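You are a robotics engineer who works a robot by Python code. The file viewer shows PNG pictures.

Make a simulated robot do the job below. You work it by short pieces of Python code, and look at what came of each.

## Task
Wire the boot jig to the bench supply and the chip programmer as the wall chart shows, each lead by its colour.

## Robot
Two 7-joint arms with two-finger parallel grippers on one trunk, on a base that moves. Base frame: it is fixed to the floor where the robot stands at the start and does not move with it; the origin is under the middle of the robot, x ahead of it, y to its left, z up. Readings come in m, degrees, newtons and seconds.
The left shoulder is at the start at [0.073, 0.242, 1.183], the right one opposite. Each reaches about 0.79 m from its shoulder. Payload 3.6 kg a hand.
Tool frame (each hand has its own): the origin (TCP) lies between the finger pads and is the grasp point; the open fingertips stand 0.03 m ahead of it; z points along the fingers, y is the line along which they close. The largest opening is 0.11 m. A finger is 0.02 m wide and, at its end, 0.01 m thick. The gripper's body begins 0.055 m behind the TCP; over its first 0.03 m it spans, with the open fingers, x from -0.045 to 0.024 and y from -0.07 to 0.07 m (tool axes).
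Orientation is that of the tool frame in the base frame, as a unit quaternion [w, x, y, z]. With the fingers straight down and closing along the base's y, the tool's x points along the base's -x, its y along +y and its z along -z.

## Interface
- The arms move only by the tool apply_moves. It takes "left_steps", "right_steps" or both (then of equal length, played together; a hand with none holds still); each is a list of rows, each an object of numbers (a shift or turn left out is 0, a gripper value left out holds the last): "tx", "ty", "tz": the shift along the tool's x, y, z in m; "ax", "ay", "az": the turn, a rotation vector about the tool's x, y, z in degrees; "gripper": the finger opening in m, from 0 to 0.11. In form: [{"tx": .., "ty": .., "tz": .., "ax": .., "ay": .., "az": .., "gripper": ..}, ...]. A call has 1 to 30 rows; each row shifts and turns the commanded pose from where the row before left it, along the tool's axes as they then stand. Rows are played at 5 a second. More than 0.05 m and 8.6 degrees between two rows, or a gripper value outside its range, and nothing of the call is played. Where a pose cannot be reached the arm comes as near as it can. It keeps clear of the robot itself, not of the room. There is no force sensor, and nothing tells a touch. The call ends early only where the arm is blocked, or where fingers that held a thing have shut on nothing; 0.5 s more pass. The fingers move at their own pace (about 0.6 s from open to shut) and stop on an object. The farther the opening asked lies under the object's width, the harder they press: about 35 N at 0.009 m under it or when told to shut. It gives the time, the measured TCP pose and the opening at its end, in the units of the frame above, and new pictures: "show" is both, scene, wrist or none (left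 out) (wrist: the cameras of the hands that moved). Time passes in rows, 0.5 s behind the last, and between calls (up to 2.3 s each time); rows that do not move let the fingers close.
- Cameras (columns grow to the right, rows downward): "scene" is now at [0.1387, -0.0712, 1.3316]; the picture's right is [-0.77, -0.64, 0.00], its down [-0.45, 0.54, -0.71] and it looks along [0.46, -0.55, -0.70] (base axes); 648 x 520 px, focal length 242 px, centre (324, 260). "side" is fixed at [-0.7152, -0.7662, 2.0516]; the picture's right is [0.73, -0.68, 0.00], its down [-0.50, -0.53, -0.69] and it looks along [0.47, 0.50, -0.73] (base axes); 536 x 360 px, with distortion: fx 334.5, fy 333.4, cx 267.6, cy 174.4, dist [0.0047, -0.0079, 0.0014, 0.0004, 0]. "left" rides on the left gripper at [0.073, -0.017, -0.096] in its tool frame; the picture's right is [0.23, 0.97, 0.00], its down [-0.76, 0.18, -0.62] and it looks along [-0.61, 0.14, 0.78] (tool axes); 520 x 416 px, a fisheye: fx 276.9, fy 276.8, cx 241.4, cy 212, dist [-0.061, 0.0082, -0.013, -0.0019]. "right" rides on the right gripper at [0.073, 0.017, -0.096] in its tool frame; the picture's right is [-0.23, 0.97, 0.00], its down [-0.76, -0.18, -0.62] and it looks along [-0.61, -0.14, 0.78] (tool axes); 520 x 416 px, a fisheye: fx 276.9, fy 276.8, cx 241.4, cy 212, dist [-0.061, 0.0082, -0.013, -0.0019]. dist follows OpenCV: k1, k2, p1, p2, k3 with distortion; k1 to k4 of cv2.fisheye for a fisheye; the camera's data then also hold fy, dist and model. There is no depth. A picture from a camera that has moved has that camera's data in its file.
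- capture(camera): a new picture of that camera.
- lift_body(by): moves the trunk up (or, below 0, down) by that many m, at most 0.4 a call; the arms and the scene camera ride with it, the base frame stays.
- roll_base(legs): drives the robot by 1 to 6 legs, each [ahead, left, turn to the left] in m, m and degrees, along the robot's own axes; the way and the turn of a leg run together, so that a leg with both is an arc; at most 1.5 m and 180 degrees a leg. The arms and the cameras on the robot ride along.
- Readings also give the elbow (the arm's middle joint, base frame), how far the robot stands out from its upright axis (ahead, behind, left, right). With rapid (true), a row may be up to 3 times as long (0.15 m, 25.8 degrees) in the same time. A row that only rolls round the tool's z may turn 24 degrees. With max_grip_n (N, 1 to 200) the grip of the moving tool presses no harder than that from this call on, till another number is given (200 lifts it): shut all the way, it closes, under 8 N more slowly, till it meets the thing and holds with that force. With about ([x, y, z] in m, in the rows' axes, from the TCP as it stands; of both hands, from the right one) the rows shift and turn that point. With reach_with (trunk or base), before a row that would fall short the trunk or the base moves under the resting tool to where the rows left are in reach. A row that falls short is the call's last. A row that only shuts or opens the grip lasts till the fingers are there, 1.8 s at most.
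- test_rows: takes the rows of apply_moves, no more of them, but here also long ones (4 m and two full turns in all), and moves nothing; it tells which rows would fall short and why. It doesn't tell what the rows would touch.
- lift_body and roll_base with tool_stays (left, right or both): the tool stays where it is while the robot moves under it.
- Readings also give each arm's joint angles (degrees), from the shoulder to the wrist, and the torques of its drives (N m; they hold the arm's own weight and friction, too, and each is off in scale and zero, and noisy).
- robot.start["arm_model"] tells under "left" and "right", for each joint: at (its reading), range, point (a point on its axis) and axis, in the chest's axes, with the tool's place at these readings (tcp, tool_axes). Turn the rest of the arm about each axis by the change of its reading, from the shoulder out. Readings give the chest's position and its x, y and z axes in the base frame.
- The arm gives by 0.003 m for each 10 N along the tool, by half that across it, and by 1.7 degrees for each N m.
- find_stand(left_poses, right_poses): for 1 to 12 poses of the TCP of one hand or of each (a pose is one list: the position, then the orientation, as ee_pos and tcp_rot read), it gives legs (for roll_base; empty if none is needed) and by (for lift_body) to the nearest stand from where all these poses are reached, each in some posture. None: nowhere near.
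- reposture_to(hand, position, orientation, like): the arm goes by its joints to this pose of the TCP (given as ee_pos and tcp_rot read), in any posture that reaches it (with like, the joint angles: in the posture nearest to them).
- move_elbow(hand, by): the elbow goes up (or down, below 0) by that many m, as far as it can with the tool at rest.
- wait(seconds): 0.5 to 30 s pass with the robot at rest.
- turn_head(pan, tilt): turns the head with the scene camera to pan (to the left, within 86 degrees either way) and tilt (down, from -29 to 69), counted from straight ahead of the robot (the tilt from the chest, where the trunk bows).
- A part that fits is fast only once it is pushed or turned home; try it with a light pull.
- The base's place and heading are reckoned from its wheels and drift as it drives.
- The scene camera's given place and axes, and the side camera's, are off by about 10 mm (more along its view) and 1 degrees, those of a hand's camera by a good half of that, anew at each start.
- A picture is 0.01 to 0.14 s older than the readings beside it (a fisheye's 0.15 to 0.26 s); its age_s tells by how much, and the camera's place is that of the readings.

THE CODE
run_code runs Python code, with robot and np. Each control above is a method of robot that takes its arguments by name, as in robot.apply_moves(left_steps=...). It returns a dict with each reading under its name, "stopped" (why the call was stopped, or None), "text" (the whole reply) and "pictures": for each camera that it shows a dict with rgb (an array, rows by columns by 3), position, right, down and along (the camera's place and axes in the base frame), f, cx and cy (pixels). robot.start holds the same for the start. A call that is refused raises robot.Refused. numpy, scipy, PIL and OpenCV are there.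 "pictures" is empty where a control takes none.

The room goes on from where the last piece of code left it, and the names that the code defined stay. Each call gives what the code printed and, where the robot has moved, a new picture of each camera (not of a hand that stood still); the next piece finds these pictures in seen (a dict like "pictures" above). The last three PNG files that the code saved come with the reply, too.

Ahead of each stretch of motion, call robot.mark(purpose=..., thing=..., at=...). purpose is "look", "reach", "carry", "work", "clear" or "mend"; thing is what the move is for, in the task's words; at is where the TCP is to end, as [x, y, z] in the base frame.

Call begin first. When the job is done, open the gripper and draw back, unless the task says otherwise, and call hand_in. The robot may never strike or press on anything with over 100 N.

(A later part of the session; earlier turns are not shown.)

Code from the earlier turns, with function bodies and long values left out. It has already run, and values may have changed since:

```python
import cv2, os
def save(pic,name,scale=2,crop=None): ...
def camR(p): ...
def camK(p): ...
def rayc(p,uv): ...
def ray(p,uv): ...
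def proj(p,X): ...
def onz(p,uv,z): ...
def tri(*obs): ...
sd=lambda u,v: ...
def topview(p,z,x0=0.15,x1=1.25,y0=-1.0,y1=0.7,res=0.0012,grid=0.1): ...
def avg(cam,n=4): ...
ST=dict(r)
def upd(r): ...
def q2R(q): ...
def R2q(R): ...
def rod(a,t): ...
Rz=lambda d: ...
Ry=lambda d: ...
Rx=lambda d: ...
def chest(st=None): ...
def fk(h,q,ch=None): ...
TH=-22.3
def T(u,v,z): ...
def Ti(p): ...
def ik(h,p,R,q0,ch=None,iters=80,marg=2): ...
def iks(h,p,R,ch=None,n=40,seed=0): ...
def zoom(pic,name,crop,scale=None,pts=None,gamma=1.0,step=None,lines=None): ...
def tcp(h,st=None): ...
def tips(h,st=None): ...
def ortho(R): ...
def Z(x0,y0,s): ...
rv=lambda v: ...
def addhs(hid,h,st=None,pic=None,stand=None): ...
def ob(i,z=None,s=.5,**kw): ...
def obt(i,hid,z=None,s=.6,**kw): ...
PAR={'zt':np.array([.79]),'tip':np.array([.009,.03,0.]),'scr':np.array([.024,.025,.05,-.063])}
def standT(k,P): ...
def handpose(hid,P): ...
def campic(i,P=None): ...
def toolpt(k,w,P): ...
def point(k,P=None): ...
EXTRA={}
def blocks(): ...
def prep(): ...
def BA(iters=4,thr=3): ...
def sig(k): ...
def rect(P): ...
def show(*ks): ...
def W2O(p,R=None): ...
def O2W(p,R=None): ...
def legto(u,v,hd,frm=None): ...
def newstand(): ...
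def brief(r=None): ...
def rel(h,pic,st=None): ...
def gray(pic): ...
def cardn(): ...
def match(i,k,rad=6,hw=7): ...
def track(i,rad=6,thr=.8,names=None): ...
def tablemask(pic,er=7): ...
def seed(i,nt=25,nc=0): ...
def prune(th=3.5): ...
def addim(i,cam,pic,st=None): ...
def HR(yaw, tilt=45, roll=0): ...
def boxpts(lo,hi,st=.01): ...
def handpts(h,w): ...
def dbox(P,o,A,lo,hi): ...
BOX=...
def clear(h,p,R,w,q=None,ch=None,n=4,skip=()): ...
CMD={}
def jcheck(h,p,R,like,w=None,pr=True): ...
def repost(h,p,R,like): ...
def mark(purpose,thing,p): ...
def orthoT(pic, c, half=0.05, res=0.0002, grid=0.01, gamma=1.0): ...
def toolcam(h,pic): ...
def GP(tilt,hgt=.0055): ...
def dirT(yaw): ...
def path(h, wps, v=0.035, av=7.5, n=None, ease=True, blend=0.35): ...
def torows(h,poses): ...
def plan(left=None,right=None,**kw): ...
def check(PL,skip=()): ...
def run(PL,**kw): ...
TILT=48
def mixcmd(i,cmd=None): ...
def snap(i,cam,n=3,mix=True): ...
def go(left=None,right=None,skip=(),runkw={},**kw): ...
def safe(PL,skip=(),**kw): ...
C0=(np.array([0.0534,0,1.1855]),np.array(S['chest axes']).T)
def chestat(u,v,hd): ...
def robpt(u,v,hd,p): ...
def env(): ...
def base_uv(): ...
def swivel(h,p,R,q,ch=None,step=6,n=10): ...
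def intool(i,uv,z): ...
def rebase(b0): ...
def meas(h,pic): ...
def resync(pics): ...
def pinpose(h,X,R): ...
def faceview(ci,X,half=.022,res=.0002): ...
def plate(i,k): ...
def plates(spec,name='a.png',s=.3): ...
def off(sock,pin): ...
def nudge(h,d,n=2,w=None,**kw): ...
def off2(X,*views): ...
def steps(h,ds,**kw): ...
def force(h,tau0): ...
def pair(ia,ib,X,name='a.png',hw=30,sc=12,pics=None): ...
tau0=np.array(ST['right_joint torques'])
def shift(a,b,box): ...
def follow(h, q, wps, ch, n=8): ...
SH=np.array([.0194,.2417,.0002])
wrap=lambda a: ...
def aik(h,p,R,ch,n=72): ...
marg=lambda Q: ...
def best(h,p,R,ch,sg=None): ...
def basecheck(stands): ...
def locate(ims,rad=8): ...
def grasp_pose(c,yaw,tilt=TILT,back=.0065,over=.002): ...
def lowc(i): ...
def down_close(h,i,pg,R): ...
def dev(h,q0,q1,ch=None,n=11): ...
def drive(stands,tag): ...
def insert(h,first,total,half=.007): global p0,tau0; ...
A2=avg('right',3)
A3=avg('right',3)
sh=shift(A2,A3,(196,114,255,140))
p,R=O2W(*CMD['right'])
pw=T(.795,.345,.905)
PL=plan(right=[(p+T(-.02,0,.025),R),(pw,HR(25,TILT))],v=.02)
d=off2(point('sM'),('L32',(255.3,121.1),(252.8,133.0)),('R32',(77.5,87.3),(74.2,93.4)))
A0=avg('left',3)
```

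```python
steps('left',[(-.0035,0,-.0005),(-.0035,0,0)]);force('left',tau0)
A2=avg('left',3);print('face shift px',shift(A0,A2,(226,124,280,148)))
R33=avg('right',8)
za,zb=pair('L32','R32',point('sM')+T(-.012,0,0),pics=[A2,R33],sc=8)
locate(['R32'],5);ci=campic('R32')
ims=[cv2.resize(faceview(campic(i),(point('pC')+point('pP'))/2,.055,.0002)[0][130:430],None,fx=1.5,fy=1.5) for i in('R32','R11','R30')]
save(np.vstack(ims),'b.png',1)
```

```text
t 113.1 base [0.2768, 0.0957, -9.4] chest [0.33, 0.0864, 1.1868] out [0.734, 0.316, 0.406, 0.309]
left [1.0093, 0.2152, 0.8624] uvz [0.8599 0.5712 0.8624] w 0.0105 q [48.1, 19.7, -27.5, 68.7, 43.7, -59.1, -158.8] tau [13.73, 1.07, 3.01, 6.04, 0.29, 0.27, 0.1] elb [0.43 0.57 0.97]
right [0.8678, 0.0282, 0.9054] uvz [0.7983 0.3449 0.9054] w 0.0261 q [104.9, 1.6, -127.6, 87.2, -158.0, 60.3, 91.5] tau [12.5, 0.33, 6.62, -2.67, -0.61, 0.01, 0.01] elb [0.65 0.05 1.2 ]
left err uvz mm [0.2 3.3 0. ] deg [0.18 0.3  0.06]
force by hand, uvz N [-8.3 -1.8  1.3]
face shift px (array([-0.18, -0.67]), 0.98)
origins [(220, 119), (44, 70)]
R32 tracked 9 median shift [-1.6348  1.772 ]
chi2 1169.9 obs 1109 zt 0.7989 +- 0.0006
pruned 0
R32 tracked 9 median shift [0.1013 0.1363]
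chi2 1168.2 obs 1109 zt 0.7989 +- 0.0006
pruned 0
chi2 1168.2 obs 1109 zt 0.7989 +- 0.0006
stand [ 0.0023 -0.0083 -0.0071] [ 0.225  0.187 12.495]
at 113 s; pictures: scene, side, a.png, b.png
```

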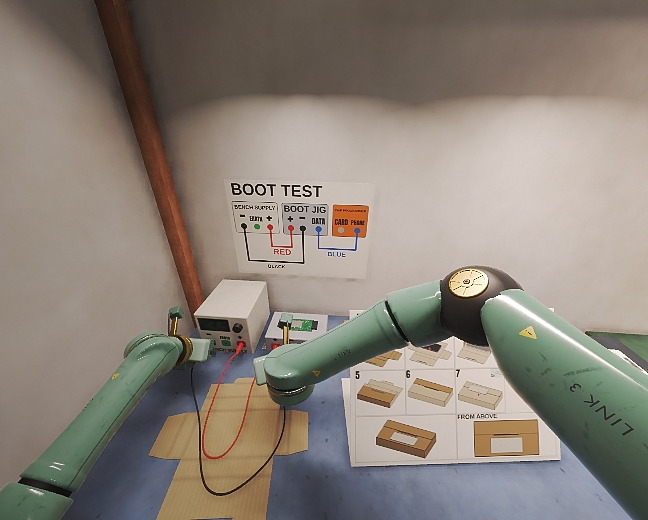

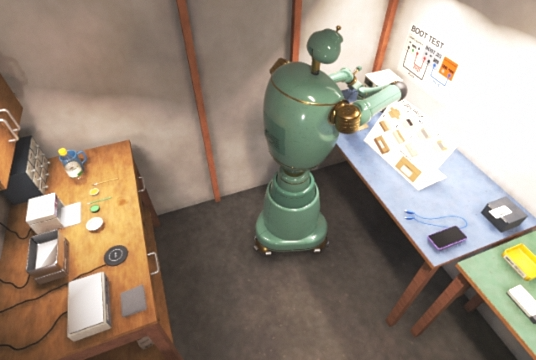

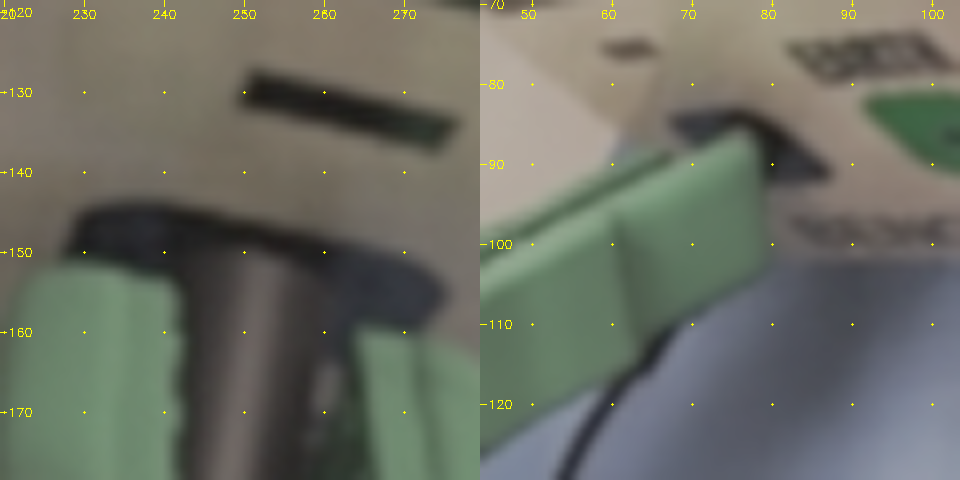

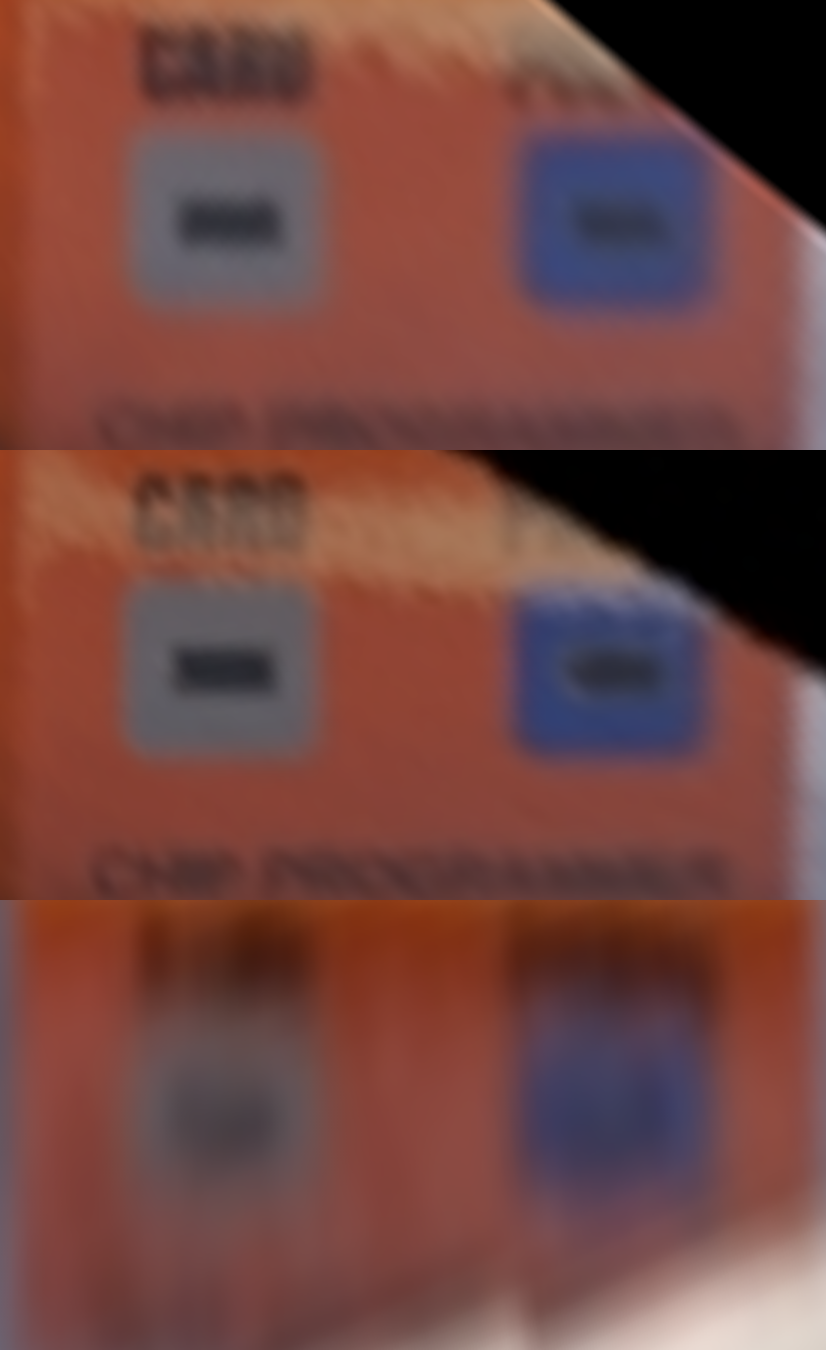

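```python
locate(['P27'],3)
save(np.hstack([orthoT(campic(i),(.56,-.36,PAR['zt'][0]+z),gamma=.8) for i,z in(('P27',.015),('P24',.009),('L2',.014))]),'a.png',1)
def armclear(h,p,R,Q,E,ch,En):
    # clearance of wrist ball, forearm and upper arm for each solution (world frame)
    W=p-.19*R[:,2];S_=O2W(ch[0]+ch[1]@(SH*[1,1 if h=='left' else -1,1]));Ew=np.array([O2W(e) for e in E]);s=np.linspace(0,1,14)[None,:,None]
    F=(W+(Ew[:,None]-W)*s).reshape(-1,3);U=(S_+(Ew[:,None]-S_)*s).reshape(-1,3);c=np.full(len(Q),9.)
    for k in('card','table','wallL','post','supply'):
        c=np.minimum(c,np.minimum((dbox(F,*En[k]).reshape(len(Q),-1)-.05).min(1),(dbox(U,*En[k]).reshape(len(Q),-1)-.065).min(1)));c=np.minimum(c,dbox(W[None],*En[k])[0]-.055)
    return c
def best2(h,p,R,ch,En,f=None):
    Q,E=aik(h,*W2O(p,R),ch)
    if len(Q) and f:k=f(Q);Q,E=Q[k],E[k]
    if not len(Q):return (-99,0,0,None,None)
    m=np.minimum(np.minimum(marg(Q),Q[:,3]-25),abs(Q[:,5])-10);c=armclear(h,p,R,Q,E,ch,En);s=np.minimum(m,c*600);i=s.argmax()
    return round(s[i],1),round(m[i]),round(c[i],3),Q[i].round(),Ti(O2W(E[i])).round(2)
def chestat(u,v,hd,dz=0,bow=1):
    R=Rz(TH+hd);return W2O(T(u,v,dz)+R@(C0[0]*[bow,1,1]),R@Ry(8.6*bow))
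En=env()
for tl in(-10,0):
  for dz,bow in((0,1),(.15,1),(.15,0)):
    R=HR(0,tl);p=point('pP')+T(-.033,0,0)-R@[0,0,.027];res=[]
    for u in(.22,.25):
        for v in(.1,.15,.2,.25,.3):
            for hd in(10,20,30,40,50):
                res.append((best2('right',p,R,chestat(u,v,hd,dz,bow),En),(u,v,hd)))
    print('tilt',tl,'dz',dz,bow,clear('right',p,R,.016,n=3))
    for x in sorted(res,key=lambda a:-a[0][0])[:4]:print('   ',x[1],*x[0])
```

```text
P27 tracked 44 median shift [-0.021  -0.2097]
chi2 1351.0 obs 1153 zt 0.7989 +- 0.0006
pruned 1
P27 tracked 43 median shift [0.0041 0.0011]
chi2 1268.1 obs 1152 zt 0.7989 +- 0.0006
pruned 4
chi2 1192.9 obs 1148 zt 0.7989 +- 0.0006
stand [ 0.0024 -0.0083 -0.0071] [ 0.225  0.187 12.493]
tilt -10 dz 0 1 [(0.017, 'finger', 'prog'), (0.034, 'finger', 'foot'), (0.036, 'finger', 'table')]
    (0.25, 0.3, 50) 17.5 18 0.029 [ 124.   33.  129.   96. -116.  -51.  145.] [0.78 0.26 1.27]
    (0.25, 0.25, 50) 16.0 16 0.027 [-33. 131. -34.  98. -21.  37.  -5.] [0.76 0.1  1.31]
    (0.25, 0.2, 50) 15.9 17 0.027 [-34. 130. -24.  99. -37.  39.  12.] [0.77 0.05 1.3 ]
    (0.25, 0.15, 50) 15.7 16 0.026 [-38. 131. -14.  97. -42.  41.  22.] [0.77 0.02 1.3 ]
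tilt -10 dz 0.15 1 [(0.017, 'finger', 'prog'), (0.034, 'finger', 'foot'), (0.036, 'finger', 'table')]
    (0.25, 0.1, 50) 15.2 17 0.025 [  85.   60. -130.   74.  125.  -52. -114.] [ 0.79 -0.04  1.27]
    (0.25, 0.15, 50) 14.7 20 0.025 [  83.   67. -127.   77.  122.  -51. -117.] [ 0.78 -0.03  1.28]
    (0.25, 0.25, 50) 14.0 19 0.023 [  80.   79. -128.   78.  125.  -49. -131.] [0.76 0.01 1.29]
    (0.25, 0.2, 50) 13.7 25 0.023 [  77.   74. -122.   79.  121.  -52. -122.] [ 0.77 -0.01  1.28]
tilt -10 dz 0.15 0 [(0.017, 'finger', 'prog'), (0.034, 'finger', 'foot'), (0.036, 'finger', 'table')]
    (0.25, 0.25, 50) 11.8 12 0.02 [  76.   68. -135.   67.  137.  -50. -136.] [0.74 0.02 1.28]
    (0.25, 0.15, 50) 11.5 14 0.019 [  76.   57. -133.   63.  138.  -53. -125.] [ 0.75 -0.01  1.27]
    (0.25, 0.2, 50) 11.4 17 0.019 [  74.   64. -130.   66.  134.  -53. -128.] [ 0.75 -0.    1.27]
    (0.25, 0.1, 50) 10.8 12 0.018 [  77.   49. -135.   58.  143.  -55. -123.] [ 0.75 -0.02  1.27]
tilt 0 dz 0 1 [(0.013, 'wrist', 'card'), (0.023, 'finger', 'prog'), (0.033, 'finger', 'foot')]
    (0.25, 0.25, 50) -0.4 8 -0.001 [ 139.   36.  139.  108. -133.  -22.  144.] [0.76 0.17 1.32]
    (0.25, 0.3, 50) -0.4 14 -0.001 [ 142.   42.  132.  106. -134.  -24.  139.] [0.76 0.19 1.32]
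    (0.25, 0.2, 50) -0.7 1 -0.001 [ 139.   33.  146.  108. -147.  -19.  161.] [0.76 0.14 1.33]
    (0.25, 0.15, 50) -0.9 1 -0.001 [ -39.  142.  -22.  107.  163.  -19. -147.] [0.76 0.07 1.33]
tilt 0 dz 0.15 1 [(0.013, 'wrist', 'card'), (0.023, 'finger', 'prog'), (0.033, 'finger', 'foot')]
    (0.25, 0.1, 50) -0.4 1 -0.001 [  96.   58. -146.   85.  105.  -37.  -96.] [ 0.79 -0.03  1.3 ]
    (0.25, 0.25, 50) -0.4 2 -0.001 [ 94.  26. 145.  89. -74. -43. 122.] [0.77 0.26 1.29]
    (0.25, 0.3, 50) -0.4 2 -0.001 [ 93.  33. 145.  87. -76. -44. 118.] [0.78 0.27 1.28]
    (0.25, 0.3, 40) -0.6 2 -0.001 [ 94.  20. 145.  83. -82. -42. 128.] [0.76 0.25 1.29]
tilt 0 dz 0.15 0 [(0.013, 'wrist', 'card'), (0.023, 'finger', 'prog'), (0.033, 'finger', 'foot')]
    (0.25, 0.3, 50) -1.3 1 -0.002 [ 84.  30. 146.  79. -85. -43. 132.] [0.74 0.25 1.28]
    (0.25, 0.15, 50) -1.9 4 -0.003 [  84.   58. -143.   76.  116.  -39. -109.] [ 0.76 -0.02  1.29]
    (0.25, 0.25, 50) -1.9 1 -0.003 [ 85.  24. 146.  80. -85. -42. 138.] [0.73 0.23 1.29]
    (0.25, 0.1, 50) -2.0 4 -0.003 [  84.   50. -143.   72.  121.  -40. -107.] [ 0.76 -0.03  1.29]
at 113 s; pictures: a.png
```

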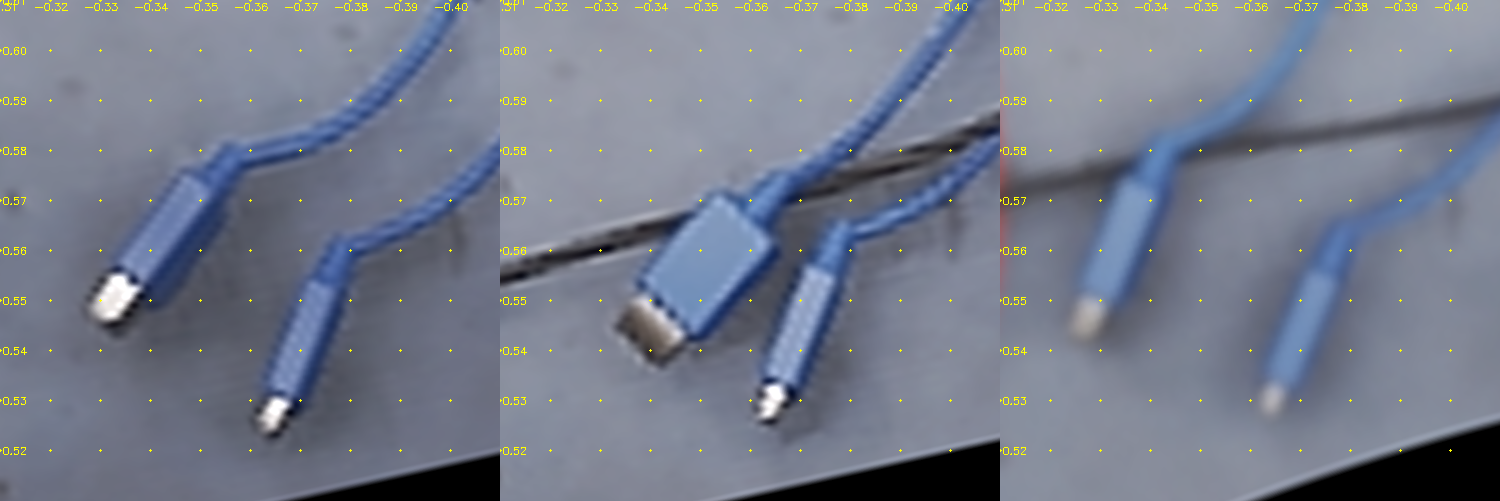

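```python
def poseA(tl,side,gap):
    # USB-A plug, its front face gap before the PHONE plate; side=0: camera on the pin's side, 1: on the cord's side
    R=HR(0,tl) if side==0 else HR(180,-tl);lc=np.array([.01 if side==0 else -.01,0,.03])
    return point('pP')+T(-gap-.003-.037*np.tan(np.radians(-tl)),0,-.0025)-R@lc,R
for h in('left','right'):
 for tl in(-12,-20):
  for side in(0,1):
    p,R=poseA(tl,side,.014);res=[]
    for u in(.24,.27):
        for v in np.arange(0,.36,.06):
            for hd in (range(-80,-10,10) if h=='left' else range(20,80,10)):
                res.append((best2(h,p,R,chestat(u,v,hd),En,lambda Q:Q[:,0]>0),(u,round(v,2),hd)))
    print(h,'tilt',tl,'side',side,clear(h,p,R,.016,n=3,skip=[('finger','table'),('finger','foot')]))
    for x in sorted(res,key=lambda a:-a[0][0])[:3]:print('   ',[float(y) for y in x[1]],*x[0])
SD3=avg('side',3);cs=campic('SD');b=base_uv();a=np.linspace(0,2*np.pi,60)
zoom(SD3,'a.png',(230,20,400,260),4,gamma=1.3,lines=[proj(cs,T(b[0],b[1],.79)+np.c_[r_*np.cos(a),r_*np.sin(a),0*a]) for r_ in(.15,.2)])
```

```text
left tilt -12 side 0 [(0.017, 'finger', 'prog'), (0.045, 'body', 'prog'), (0.056, 'wrist', 'card')]
    [0.27, 0.3, -80.0] 25.0 27 0.042 [   8.  108.  -45.   99.  137.  -56. -101.] [0.82 0.3  1.26]
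    [0.27, 0.24, -80.0] 24.4 32 0.041 [  8. 115. -58. 104. -57.  44.  38.] [0.81 0.25 1.29]
    [0.27, 0.18, -70.0] 24.1 30 0.04 [   7.  111.  -48.  105.  134.  -52. -109.] [0.81 0.28 1.27]
left tilt -12 side 1 [(0.013, 'cam', 'card'), (0.017, 'finger', 'prog'), (0.041, 'body', 'prog')]
    [0.27, 0.3, -80.0] 25.0 27 0.042 [  8. 108. -45.  99. 137. -56.  79.] [0.82 0.3  1.26]
    [0.27, 0.24, -80.0] 24.4 30 0.041 [   8.  115.  -58.  104.  -57.   44. -142.] [0.81 0.25 1.29]
    [0.27, 0.18, -70.0] 24.1 30 0.04 [  7. 111. -48. 105. 134. -52.  71.] [0.81 0.28 1.27]
left tilt -20 side 0 [(0.017, 'finger', 'prog'), (0.039, 'body', 'prog'), (0.042, 'cam', 'prog')]
    [0.27, 0.24, -80.0] 34.1 35 0.057 [ 10. 112. -59.  97. -53.  56.  27.] [0.82 0.25 1.28]
    [0.27, 0.3, -80.0] 34.1 43 0.057 [  8. 104. -44.  92. -68.  66.  37.] [0.83 0.3  1.24]
    [0.27, 0.18, -70.0] 32.9 40 0.055 [  8. 107. -46.  98. -68.  63.  32.] [0.82 0.28 1.25]
left tilt -20 side 1 [(0.017, 'finger', 'prog'), (0.022, 'cam', 'card'), (0.033, 'body', 'prog')]
    [0.27, 0.3, -80.0] 31.8 32 0.054 [  36.  100.  -64.   92.  -80.   73. -140.] [0.83 0.33 1.21]
    [0.27, 0.0, -80.0] 30.9 31 0.052 [  1. 116. -99.  94.   1.  51. 138.] [0.81 0.01 1.29]
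    [0.27, 0.24, -70.0] 30.5 32 0.051 [   4.   96.  -27.   94.  -87.   78. -140.] [0.82 0.34 1.2 ]
right tilt -12 side 0 [(0.017, 'finger', 'prog'), (0.045, 'body', 'prog'), (0.056, 'wrist', 'card')]
    [0.27, 0.3, 70.0] 25.2 39 0.042 [ 131.   58.  107.   98. -106.  -57.  130.] [0.83 0.31 1.25]
    [0.27, 0.24, 70.0] 24.7 29 0.041 [ 141.   53.  111.  103. -120.  -46.  138.] [0.82 0.26 1.29]
    [0.27, 0.3, 60.0] 24.3 28 0.041 [ 130.   46.  119.  100. -116.  -50.  137.] [0.81 0.27 1.28]
right tilt -12 side 1 [(0.014, 'cam', 'card'), (0.017, 'finger', 'prog'), (0.041, 'body', 'prog')]
    [0.27, 0.3, 70.0] 25.2 39 0.042 [ 131.   58.  107.   98. -106.  -57.  -50.] [0.83 0.31 1.25]
    [0.27, 0.24, 70.0] 24.7 29 0.041 [ 141.   53.  111.  103. -120.  -46.  -42.] [0.82 0.26 1.29]
    [0.27, 0.3, 60.0] 24.3 28 0.041 [ 130.   46.  119.  100. -116.  -50.  -43.] [0.81 0.27 1.28]
right tilt -20 side 0 [(0.017, 'finger', 'prog'), (0.039, 'body', 'prog'), (0.042, 'cam', 'prog')]
    [0.27, 0.3, 70.0] 34.8 38 0.058 [132.  60. 108.  91.  27.  63. -70.] [0.83 0.29 1.25]
    [0.27, 0.24, 70.0] 33.6 34 0.057 [136.  54. 113.  96.  24.  57. -59.] [0.82 0.26 1.27]
    [0.27, 0.12, 70.0] 30.3 30 0.051 [  1. 117. -59. 100. -44.  50.  11.] [0.8  0.04 1.3 ]
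right tilt -20 side 1 [(0.017, 'finger', 'prog'), (0.023, 'cam', 'card'), (0.033, 'body', 'prog')]
    [0.27, 0.3, 70.0] 34.8 38 0.058 [ 132.   60.  108.   91. -119.  -63.  -36.] [0.83 0.29 1.25]
    [0.27, 0.24, 70.0] 33.6 34 0.057 [ 136.   54.  113.   96. -126.  -57.  -29.] [0.82 0.26 1.27]
    [0.24, 0.24, 70.0] 29.9 32 0.05 [ 138.   57.  115.   88. -131.  -60.  -21.] [0.79 0.24 1.27]
at 113 s; pictures: a.png
```

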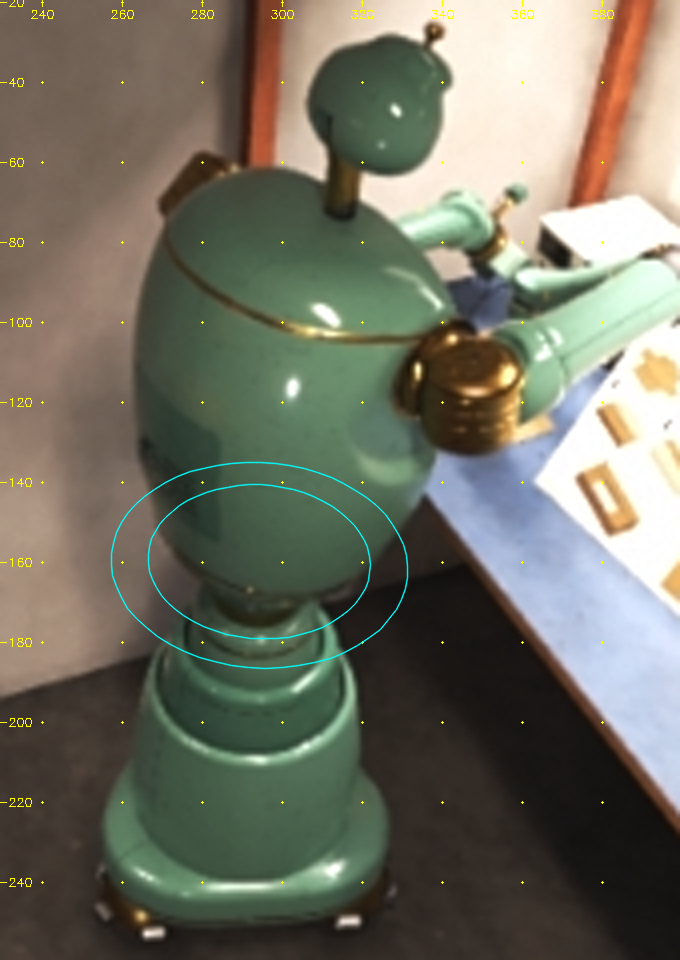

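```python
for tl in(-18,):
  for side in(1,0):
   for dz in(0,.1):
    p,R=poseA(tl,side,.014);res=[]
    for u in(.30,):
        for v in np.arange(-.05,.31,.05):
            for hd in range(20,80,10):
                res.append((best2('right',p,R,chestat(u,v,hd,dz),En,lambda Q:(Q[:,0]>0)&(Q[:,1]<75)&(Q[:,2]<0)&(Q[:,5]>0)),(u,round(v,2),hd)))
    print('tilt',tl,'side',side,'dz',dz)
    for x in sorted(res,key=lambda a:-a[0][0])[:7]:print('   ',[float(y) for y in x[1]],*x[0])
def gpose(c,yaw,tl,side,back,over=.0015):
    # c: centre of the plug body; low fingertip corner 'back' behind it
    R=HR(yaw,tl) if side==0 else HR(yaw+180,-tl);lc=np.array([-.01 if (side==0)==(tl>0) else .01,0,.03])
    return T(c[0],c[1],PAR['zt'][0]+over)-back*dirT(yaw)-R@lc,R
cA=(.566,-.342);cC=(.544,-.371)
for tlC in(48,35,20):
    res=[]
    for u in(.12,.2):
        for v in np.arange(-.75,-.2,.1):
            for hd in range(-10,70,15):
                ch=chestat(u,v,hd)
                a=best2('left',*gpose(cC,158,tlC,0,.004),ch,En,lambda Q:(Q[:,0]>0)&(Q[:,1]<80)&(Q[:,2]<0)&(Q[:,5]<0)&(Q[:,6]>0)&(Q[:,4]>0))
                b_=best2('right',*gpose(cA,143,-18,1,.004),ch,En,lambda Q:(Q[:,0]>0)&(Q[:,1]<80)&(Q[:,2]<0)&(Q[:,5]>0)&(Q[:,4]<0))
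                res.append((min(a[0],b_[0]),(u,round(float(v),2),hd),a[0],a[3],b_[0],b_[3]))
    print('C tilt',tlC)
    for x in sorted(res,key=lambda a:-a[0])[:4]:print('   ',*x)
    print('  left alone',*sorted(res,key=lambda a:-a[2])[0])
print('  right alone',*sorted(res,key=lambda a:-a[4])[0])
```

```text
tilt -18 side 1 dz 0
    [0.3, -0.05, 60.0] 20.9 31 0.035 [  99.   71. -116.   93.  -95.   81. -129.] [ 0.86 -0.14  1.17]
    [0.3, -0.05, 50.0] 20.8 23 0.035 [ 104.   51. -124.   83.  -85.   78. -132.] [ 0.84 -0.13  1.19]
    [0.3, 0.0, 50.0] 20.5 23 0.034 [ 105.   60. -124.   91.  -90.   79. -132.] [ 0.84 -0.13  1.19]
    [0.3, 0.0, 40.0] 18.4 19 0.031 [ 106.   41. -128.   79.  -79.   77. -138.] [ 0.82 -0.12  1.2 ]
    [0.3, 0.05, 50.0] 18.4 22 0.031 [ 106.   69. -125.   96.  -94.   80. -134.] [ 0.83 -0.13  1.18]
    [0.3, 0.05, 40.0] 17.9 18 0.031 [ 107.   49. -129.   87.  -84.   76. -138.] [ 0.82 -0.12  1.2 ]
    [0.3, 0.1, 40.0] 16.6 17 0.029 [ 109.   58. -130.   92.  -88.   78. -140.] [ 0.82 -0.11  1.2 ]
tilt -18 side 1 dz 0.1
    [0.3, -0.05, 60.0] 28.5 33 0.047 [  83.   63. -114.   81.  -89.   67. -131.] [ 0.85 -0.11  1.23]
    [0.3, 0.0, 60.0] 28.1 40 0.047 [  77.   72. -107.   87.  -94.   68. -132.] [ 0.85 -0.1   1.23]
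    [0.3, 0.0, 50.0] 25.8 31 0.043 [  85.   54. -116.   78.  -89.   69. -135.] [ 0.84 -0.1   1.22]
    [0.3, 0.1, 50.0] 25.8 29 0.043 [  85.   70. -118.   89.  -93.   67. -138.] [ 0.83 -0.09  1.24]
    [0.3, 0.05, 50.0] 25.7 26 0.045 [  88.   62. -121.   85.  -89.   66. -136.] [ 0.84 -0.09  1.24]
    [0.3, -0.05, 50.0] 24.7 29 0.041 [  87.   45. -118.   70.  -84.   70. -135.] [ 0.84 -0.11  1.22]
    [0.3, 0.05, 40.0] 23.4 23 0.039 [  90.   44. -124.   74.  -84.   68. -140.] [ 0.82 -0.09  1.23]
tilt -18 side 0 dz 0
    [0.3, -0.05, 60.0] 20.9 31 0.035 [  99.   71. -116.   93.  -95.   81.   51.] [ 0.86 -0.14  1.17]
    [0.3, -0.05, 50.0] 20.8 23 0.035 [ 104.   51. -124.   83.  -85.   78.   48.] [ 0.84 -0.13  1.19]
    [0.3, 0.0, 50.0] 20.5 23 0.034 [ 105.   60. -124.   91.  -90.   79.   48.] [ 0.84 -0.13  1.19]
    [0.3, 0.0, 40.0] 18.4 19 0.031 [ 106.   41. -128.   79.  -79.   77.   42.] [ 0.82 -0.12  1.2 ]
    [0.3, 0.05, 50.0] 18.4 22 0.031 [ 106.   69. -125.   96.  -94.   80.   46.] [ 0.83 -0.13  1.18]
    [0.3, 0.05, 40.0] 17.9 18 0.031 [ 107.   49. -129.   87.  -84.   76.   42.] [ 0.82 -0.12  1.2 ]
    [0.3, 0.1, 40.0] 16.6 17 0.029 [ 109.   58. -130.   92.  -88.   78.   40.] [ 0.82 -0.11  1.2 ]
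tilt -18 side 0 dz 0.1
    [0.3, -0.05, 60.0] 28.5 33 0.047 [  83.   63. -114.   81.  -89.   67.   49.] [ 0.85 -0.11  1.23]
    [0.3, 0.0, 60.0] 28.1 40 0.047 [  77.   72. -107.   87.  -94.   68.   48.] [ 0.85 -0.1   1.23]
    [0.3, 0.0, 50.0] 25.8 31 0.043 [  85.   54. -116.   78.  -89.   69.   45.] [ 0.84 -0.1   1.22]
    [0.3, 0.1, 50.0] 25.8 29 0.043 [  85.   70. -118.   89.  -93.   67.   42.] [ 0.83 -0.09  1.24]
    [0.3, 0.05, 50.0] 25.7 26 0.045 [  88.   62. -121.   85.  -89.   66.   44.] [ 0.84 -0.09  1.24]
    [0.3, -0.05, 50.0] 24.7 29 0.041 [  87.   45. -118.   70.  -84.   70.   45.] [ 0.84 -0.11  1.22]
    [0.3, 0.05, 40.0] 23.4 23 0.039 [  90.   44. -124.   74.  -84.   68.   40.] [ 0.82 -0.09  1.23]
C tilt 48
    10.0 (0.2, -0.35, -10) 10.0 [  68.    5.  -86.   65.  154. -142.  108.] 14.0 [  89.   -9. -113.   96. -146.  100.  108.]
    6.4 (0.2, -0.45, 5) 6.4 [  74.   -0.  -98.   61.  158. -143.   96.] 13.2 [  85.  -10. -109.   88. -148.  107.  112.]
    5.1 (0.2, -0.55, 20) 5.1 [  77.   -9. -104.   48.  159. -151.   83.] 13.3 [  83.  -10. -105.   78. -148.  110.  113.]
    1.3 (0.12, -0.35, -10) 1.3 [  71.  -10.  -78.   26.  154. -160.   97.] 14.2 [  83.   -9. -105.   78. -150.  101.   90.]
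  left alone -99 (0.2, -0.75, -10) 25.3 [  88.   63. -119.   94.  139. -119.   59.] -99 None
C tilt 35
    14.4 (0.12, -0.45, 5) 20.9 [  77.   -2.  -92.   51.  141. -135.   80.] 14.4 [  84.   -9. -105.   74. -147.  103.   98.]
    14.2 (0.12, -0.35, -10) 25.3 [  71.    5.  -81.   59.  139. -137.   96.] 14.2 [  83.   -9. -105.   78. -150.  101.   90.]
    14.0 (0.2, -0.35, -10) 26.8 [  70.   11.  -87.   82.  137. -126.  105.] 14.0 [  89.   -9. -113.   96. -146.  100.  108.]
    14.0 (0.2, -0.25, -10) 14.0 [  73.   -9.  -89.   56.  138. -125.   99.] 22.6 [ 100.    4. -124.  111. -140.   85.  118.]
  left alone -99 (0.2, -0.75, -10) 38.5 [  77.   74. -102.  106.  125. -114.   59.] -99 None
C tilt 20
    21.3 (0.2, -0.25, -10) 21.3 [  74.   -2.  -92.   77.  121. -112.  104.] 22.6 [ 100.    4. -124.  111. -140.   85.  118.]
    20.7 (0.2, -0.35, 5) 20.7 [  70.   -2.  -88.   81.  121. -123.  100.] 23.9 [  99.    1. -123.  109. -137.   90.  130.]
    19.3 (0.2, -0.45, 20) 19.3 [  72.   -4.  -92.   80.  122. -125.   87.] 25.7 [  95.    3. -119.  103. -136.   95.  134.]
    17.3 (0.12, -0.25, -10) 17.3 [  77.   -6.  -89.   57.  123. -114.   88.] 27.1 [  97.    4. -120.   94. -135.   83.  102.]
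  left alone -99 (0.2, -0.75, 20) 46.5 [  79.   36.  -94.   89.  118. -116.   52.] -99 None
  right alone -99 (0.12, -0.75, 65) -99 None 34.8 [  90.   24. -109.   69. -129.   98.  120.]
at 113 s; pictures: none, as the robot has not moved
```

```python
TA=-15;TC=35
fL=lambda Q:(Q[:,0]>0)&(Q[:,1]<80)&(Q[:,2]<0)&(Q[:,5]<0)
fR=lambda Q:(Q[:,0]>0)&(Q[:,1]<80)&(Q[:,2]<0)&(Q[:,5]>0)&(Q[:,4]<0)
res=[]
for u in(.14,.18,.22):
    for v in np.arange(-.45,-.15,.04):
        for hd in(-20,-10,0,10):
            ch=chestat(u,v,hd)
            a=best2('left',*gpose(cC,158,TC,0,.008),ch,En,lambda Q:fL(Q)&(Q[:,6]>0)&(Q[:,4]>0));b_=best2('right',*gpose(cA,143,TA,0,.002),ch,En,fR)
            res.append((min(a[0],b_[0]),(u,round(float(v),2),hd),a[0],a[3],b_[0],b_[3]))
for x in sorted(res,key=lambda a:-a[0])[:6]:print('   ',*x)
for st in[(.30,.05,40),(.31,.05,38),(.31,.02,42),(.30,.08,45)]:
    ch=chestat(*st);print(st)
    p,R=poseA(TA,0,.014);print('  R',*best2('right',p,R,ch,En,fR));print('  R entry',*best2('right',p+T(-.01,.14,.08),R,ch,En,fR))
    R=HR(0,TC);p=point('jD')+T(-.02,0,-.002)-R@[-.01,0,.03];print('  L',*best2('left',p,R,ch,En,fL))
b=base_uv()
for yaw,tl in[(100,15),(140,0),(150,-10)]:print(yaw,tl,*best2('right',robpt(*b,[.42,-.10,1.03]),HR(b[2]+yaw,tl),chest(),En,fR))
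```

```text
22.1 (0.22, -0.29, -10) 23.3 [  71.    0.  -89.   72.  137. -124.  105.] 22.1 [  94.    1. -118.  109. -142.   92.  -64.]
    21.6 (0.22, -0.25, -20) 29.6 [  67.    7.  -81.   76.  134. -125.  112.] 21.6 [  93.   -1. -117.  106. -142.   90.  -74.]
    21.6 (0.22, -0.21, -20) 21.6 [  74.   -1.  -92.   64.  138. -115.  102.] 23.6 [  99.    2. -123.  110. -138.   81.  -70.]
    21.5 (0.18, -0.37, 0) 21.5 [  74.   -2.  -92.   65.  140. -129.   94.] 22.4 [  90.   -1. -113.   98. -142.   97.  -67.]
    21.0 (0.18, -0.25, -20) 28.0 [  69.    5.  -81.   67.  136. -128.  106.] 21.0 [  90.   -1. -113.   97. -143.   92.  -84.]
    20.9 (0.18, -0.29, -10) 20.9 [  75.   -2.  -92.   61.  140. -123.   96.] 23.6 [  95.    1. -118.  101. -138.   88.  -71.]
(0.3, 0.05, 40)
  R 17.0 18 0.028 [ 108.   50. -129.   89.  -87.   74.   46.] [ 0.82 -0.12  1.2 ]
  R entry 38.6 40 0.064 [ 103.   32. -107.   71.  -96.   96.   46.] [ 0.82 -0.02  1.19]
  L 5.2 5 0.036 [  77.  -18.  -89.   44.   68.  -58. -134.] [0.49 0.36 1.08]
(0.31, 0.05, 38)
  R 17.2 21 0.029 [ 106.   48. -126.   90.  -89.   76.   48.] [ 0.83 -0.13  1.19]
  R entry 36.6 37 0.068 [ 104.   28. -110.   71.  -92.   94.   47.] [ 0.82 -0.02  1.2 ]
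  L 11.7 12 0.036 [  78.  -11.  -91.   54.   67.  -60. -126.] [0.5  0.39 1.08]
(0.31, 0.02, 42)
  R 19.1 19 0.033 [ 107.   49. -128.   90.  -87.   74.   50.] [ 0.84 -0.13  1.2 ]
  R entry 37.5 41 0.062 [ 102.   31. -106.   70.  -96.   96.   48.] [ 0.83 -0.02  1.19]
  L 7.0 7 0.036 [  78.  -16.  -89.   44.   71.  -56. -138.] [0.48 0.35 1.08]
(0.3, 0.08, 45)
  R 16.3 18 0.027 [ 110.   65. -129.   98.  -94.   77.   47.] [ 0.82 -0.12  1.19]
  R entry 36.9 37 0.071 [ 106.   47. -110.   85.  -97.   93.   50.] [ 0.83 -0.02  1.2 ]
  L -99 0 0 None None
100 15 28.0 28 0.127 [  81.   36.  -64.  116. -130.  119.  -63.] [ 0.64 -0.14  1.12]
140 0 29.9 30 0.136 [  95.   31.  -79.  114. -133.  124. -100.] [ 0.65 -0.11  1.17]
150 -10 25.3 25 0.155 [ 103.   30.  -88.  119. -134.  119. -102.] [ 0.66 -0.1   1.21]
at 113 s; pictures: none, as the robot has not moved
```

```python
BOX.update(blkS=([.855,.565,.83],[.895,.578,.845]),blkJ=([.855,.33,.83],[.895,.343,.845]));En=env()
p,R=O2W(*CMD['left']);pl=robpt(*b,[.50,.27,1.06]);pr=robpt(*b,[.39,-.01,1.0])
mark('clear','black lead',pl)
PL=plan(left=[(p+T(-.03,0,.035),R),(pl,HR(b[2]+12,TC))],right=[(T(.70,.30,.97),HR(85,22)),(pr,HR(b[2]+153,TA))],v=.04,av=8.2)
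PL['left']=[(*CMD['left'],.028)]+PL['left'];PL['right']=[(*CMD['right'],None)]+PL['right']
check(PL)
```

```text
left 21 rows; q [  53.   37.  -25.  127.  108. -161.  -57.] err 0 [((-0.025, 20), ('upper', 'post')), ((-0.01, 20), ('fore', 'post')), ((0.004, 0), ('finger', 'blkS')), ((0.005, 0), ('finger', 'supply')), ((0.008, 20), ('upper', 'wallL'))]
right 21 rows; q [ 141.   -4. -128.  115.  -88.   60.  -70.] err 0 [((0.033, 5), ('body', 'card')), ((0.048, 0), ('finger', 'blkJ')), ((0.061, 0), ('finger', 'redJ')), ((0.065, 5), ('wrist', 'card')), ((0.066, 0), ('finger', 'jig'))]
every row is in reach
at 113 s; pictures: scene, side
```

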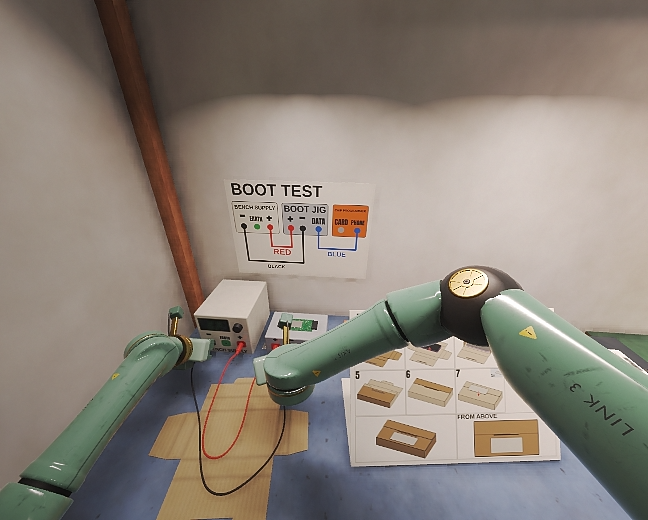

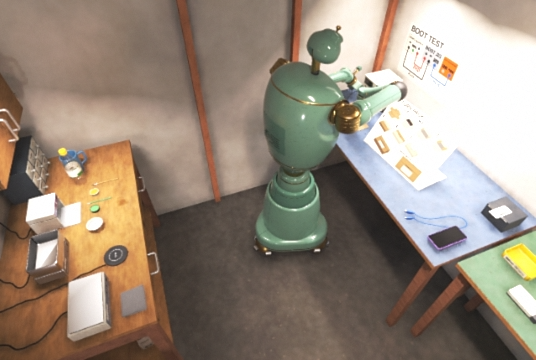

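```python
def check(PL,skip=()):
    out={}
    for h,ps in PL.items():
        q=np.array(ST[h+'_joint angles']);w=ST[h+'_width'];res={}
        for i,(p,R,ww) in enumerate(ps):
            if ww is not None:w=np.clip(ww,w-.03,w+.03)
            q,e=ik(h,p,R,q)
            for c in clear(h,*O2W(p,R),w,q,n=14,skip=skip):
                if c[0]<res.get(c[1:],(9,))[0]:res[c[1:]]=(c[0],i)
        print(h,len(ps),'rows; q',q.round(),'err',round(e,4),sorted([(v,k) for k,v in res.items()])[:6]);out[h]=min([v[0] for k,v in res.items() if k[0]!='finger'])
    return min(out.values())
def safe(PL,skip=(),lim=.02,**kw):
    assert check(PL,skip)>lim
    t=robot.test_rows(**{h+'_steps':torows(h,ps[:30]) for h,ps in PL.items()})['text']
    assert 'every row is in reach' in t
    return run(PL,**kw)
def go(left=None,right=None,skip=(),lim=.02,**kw): return safe(plan(left=left,right=right,**kw),skip,lim)
pl=robpt(*b,[.53,.18,1.06])
PL=plan(left=[(p+T(-.03,0,.035),R),(pl,HR(b[2]-10,52))],right=[(T(.68,.31,.98),HR(85,22)),(pr,HR(b[2]+153,TA))],v=.04,av=8.2)
PL['left']=[(*CMD['left'],.028)]+PL['left'];PL['right']=[(*CMD['right'],None)]+PL['right']
safe(PL,lim=.03)
assert basecheck([(.19,-.29,-10)])>.035
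```

```text
left 21 rows; q [  43.   22.  -22.  129.   63. -124. -111.] err 0 [((0.004, 0), ('finger', 'blkS')), ((0.005, 0), ('finger', 'supply')), ((0.036, 0), ('finger', 'table')), ((0.037, 6), ('upper', 'post')), ((0.044, 0), ('body', 'knob')), ((0.047, 1), ('finger', 'knob'))]
right 21 rows; q [ 141.   -4. -127.  115.  -88.   61.  -70.] err 0 [((0.044, 4), ('body', 'card')), ((0.048, 0), ('finger', 'blkJ')), ((0.061, 0), ('finger', 'redJ')), ((0.066, 0), ('finger', 'jig')), ((0.075, 3), ('wrist', 'card')), ((0.076, 0), ('fore', 'card'))]
t 118.1 base [0.2766, 0.0958, -9.4] chest [0.3298, 0.0866, 1.1868] out [0.561, 0.316, 0.419, 0.305]
left [0.8279, 0.1908, 1.0597] uvz [0.701  0.4806 1.0597] w 0.0275 q [42.7, 22.2, -21.5, 129.5, 64.0, -124.7, -110.1] tau [12.42, 0.73, 3.51, 3.48, -0.29, 0.23, 0.09] elb [0.4  0.58 0.95]
right [0.6615, 0.0223, 1.0015] uvz [0.6094 0.2622 1.0015] w 0.0261 q [138.0, -1.5, -124.8, 114.5, -91.7, 65.5, -70.6] tau [8.99, 2.27, 4.94, -4.92, -0.11, 0.08, 0.02] elb [0.59 0.05 1.37]
left err uvz mm [-2.6  3.3 -0.3] deg [ 0.13 -0.3   0.11]
right err uvz mm [1.4 0.7 1.5] deg [ 0.47 -0.05 -0.25]
[((0.021, [0.21, -0.05, 1.25]), ('left', 'finger', 'card')), ((0.046, [0.22, 0.19, 12.49]), ('left', 'upper', 'post')), ((0.061, [0.22, 0.19, 12.49]), ('left', 'fore', 'post')), ((0.08, [0.22, 0.19, 12.49]), ('left', 'upper', 'wallL')), ((0.092, [0.2, -0.15, -3.57]), ('left', 'upper', 'table'))]
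Traceback (most recent call last):
  File "code87", line 23, in <module>
    assert basecheck([(.19,-.29,-10)])>.035
           ^^^^^^^^^^^^^^^^^^^^^^^^^^^^^^^^
AssertionError
at 118 s; pictures: scene, right, left, side
```

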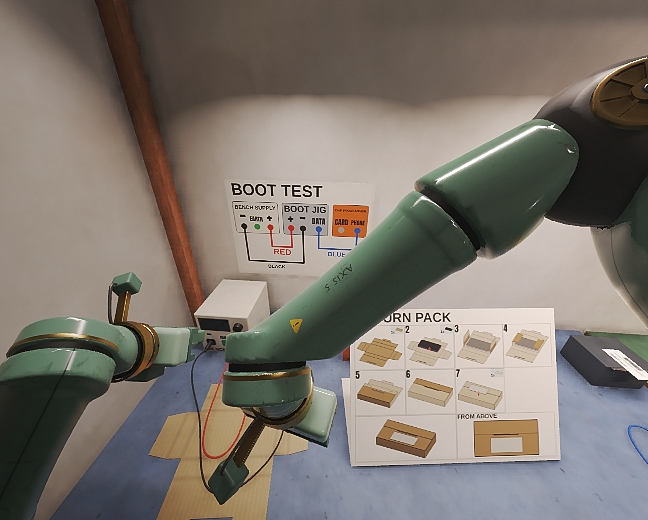

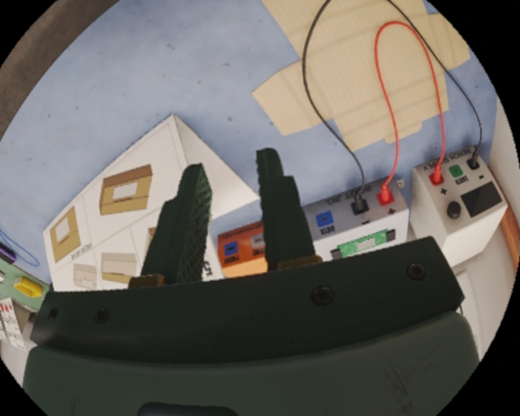

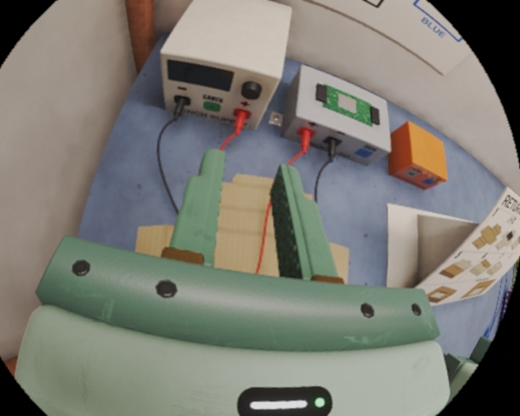

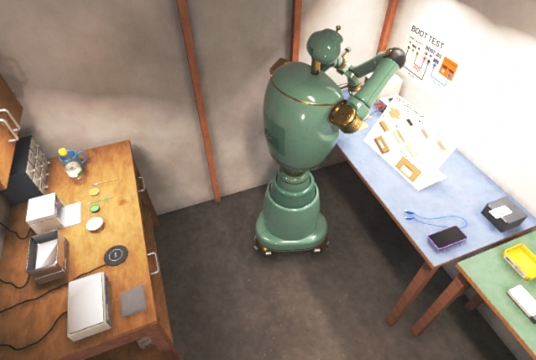

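```python
R34=snap('R34','right',6);zoom(R34,'a.png',(205,215,285,285),12,gamma=.8)
st=(.155,-.36,0);ch=chestat(*st)
print(*best2('left',*gpose(cC,158,TC,0,.008),ch,En,fL));print(*best2('right',*gpose(cA,143,TA,0,.002),ch,En,fR))
mid=(np.array(b)+st)/2+[.015,0,0]
assert basecheck([mid,st])>.035
mark('reach','blue lead',gpose(cA,143,TA,0,.002)[0])
drive([st],'40');locate(['L40','R40','P40'])
```

```text
16.4 16 0.132 [  74.   -7.  -90.   53.  140. -133.   90.] [ 0.51 -0.18  1.06]
24.0 24 0.162 [  91.    1. -113.   95. -139.   94.  -70.] [ 0.54 -0.58  1.13]
[((0.04, [0.21, -0.07, 6.69]), ('left', 'finger', 'card')), ((0.046, [0.22, 0.19, 12.49]), ('left', 'upper', 'post')), ((0.061, [0.22, 0.19, 12.49]), ('left', 'fore', 'post')), ((0.08, [0.22, 0.19, 12.49]), ('left', 'upper', 'wallL')), ((0.1, [0.22, 0.11, 10.71]), ('right', 'finger', 'card'))]
t 122.0 base [0.0067, -0.4017, -20.8] chest [0.0579, -0.4168, 1.1868] out [0.562, 0.311, 0.418, 0.305]
left [0.5654, -0.417, 1.0591] uvz [ 0.6841 -0.1813  1.0591] w 0.0275 q [42.8, 22.1, -21.6, 129.4, 64.0, -124.8, -110.0] tau [11.82, 2.07, 3.93, 3.76, -0.25, 0.29, 0.1] elb [ 0.42 -0.02  0.96]
right [0.3676, -0.547, 1.002] uvz [ 0.549  -0.3757  1.002 ] w 0.0261 q [138.0, -1.4, -124.8, 114.4, -91.6, 65.5, -70.5] tau [9.43, 2.19, 4.92, -4.76, -0.15, 0.11, -0.04] elb [ 0.49 -0.58  1.37]
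left err uvz mm [-2.6  4.1 -0.9] deg [-0.11 -0.23  0.22]
right err uvz mm [-1.3  2.4  2. ] deg [ 0.54 -0.05  0.35]
left resid mm [-1.3  1.3 -1.1]
right resid mm [ 1.3 -1.3  1.1]
L40 tracked 20 median shift [-0.6728 -1.5772]
R40 tracked 14 median shift [0.2612 0.2037]
P40 tracked 23 median shift [-0.2465 -0.3851]
chi2 2787.6 obs 1205 zt 0.7989 +- 0.0006
pruned 6
L40 tracked 18 median shift [ 0.0483 -0.0342]
R40 tracked 14 median shift [ 0.0172 -0.1817]
P40 tracked 22 median shift [-0.0497  0.0283]
chi2 1328.0 obs 1202 zt 0.7988 +- 0.0006
pruned 1
chi2 1267.9 obs 1201 zt 0.7988 +- 0.0006
stand [-0.0033 -0.0062 -0.0074] [ 0.158 -0.376  1.075]
at 122 s; pictures: scene, right, left, side, a.png
```

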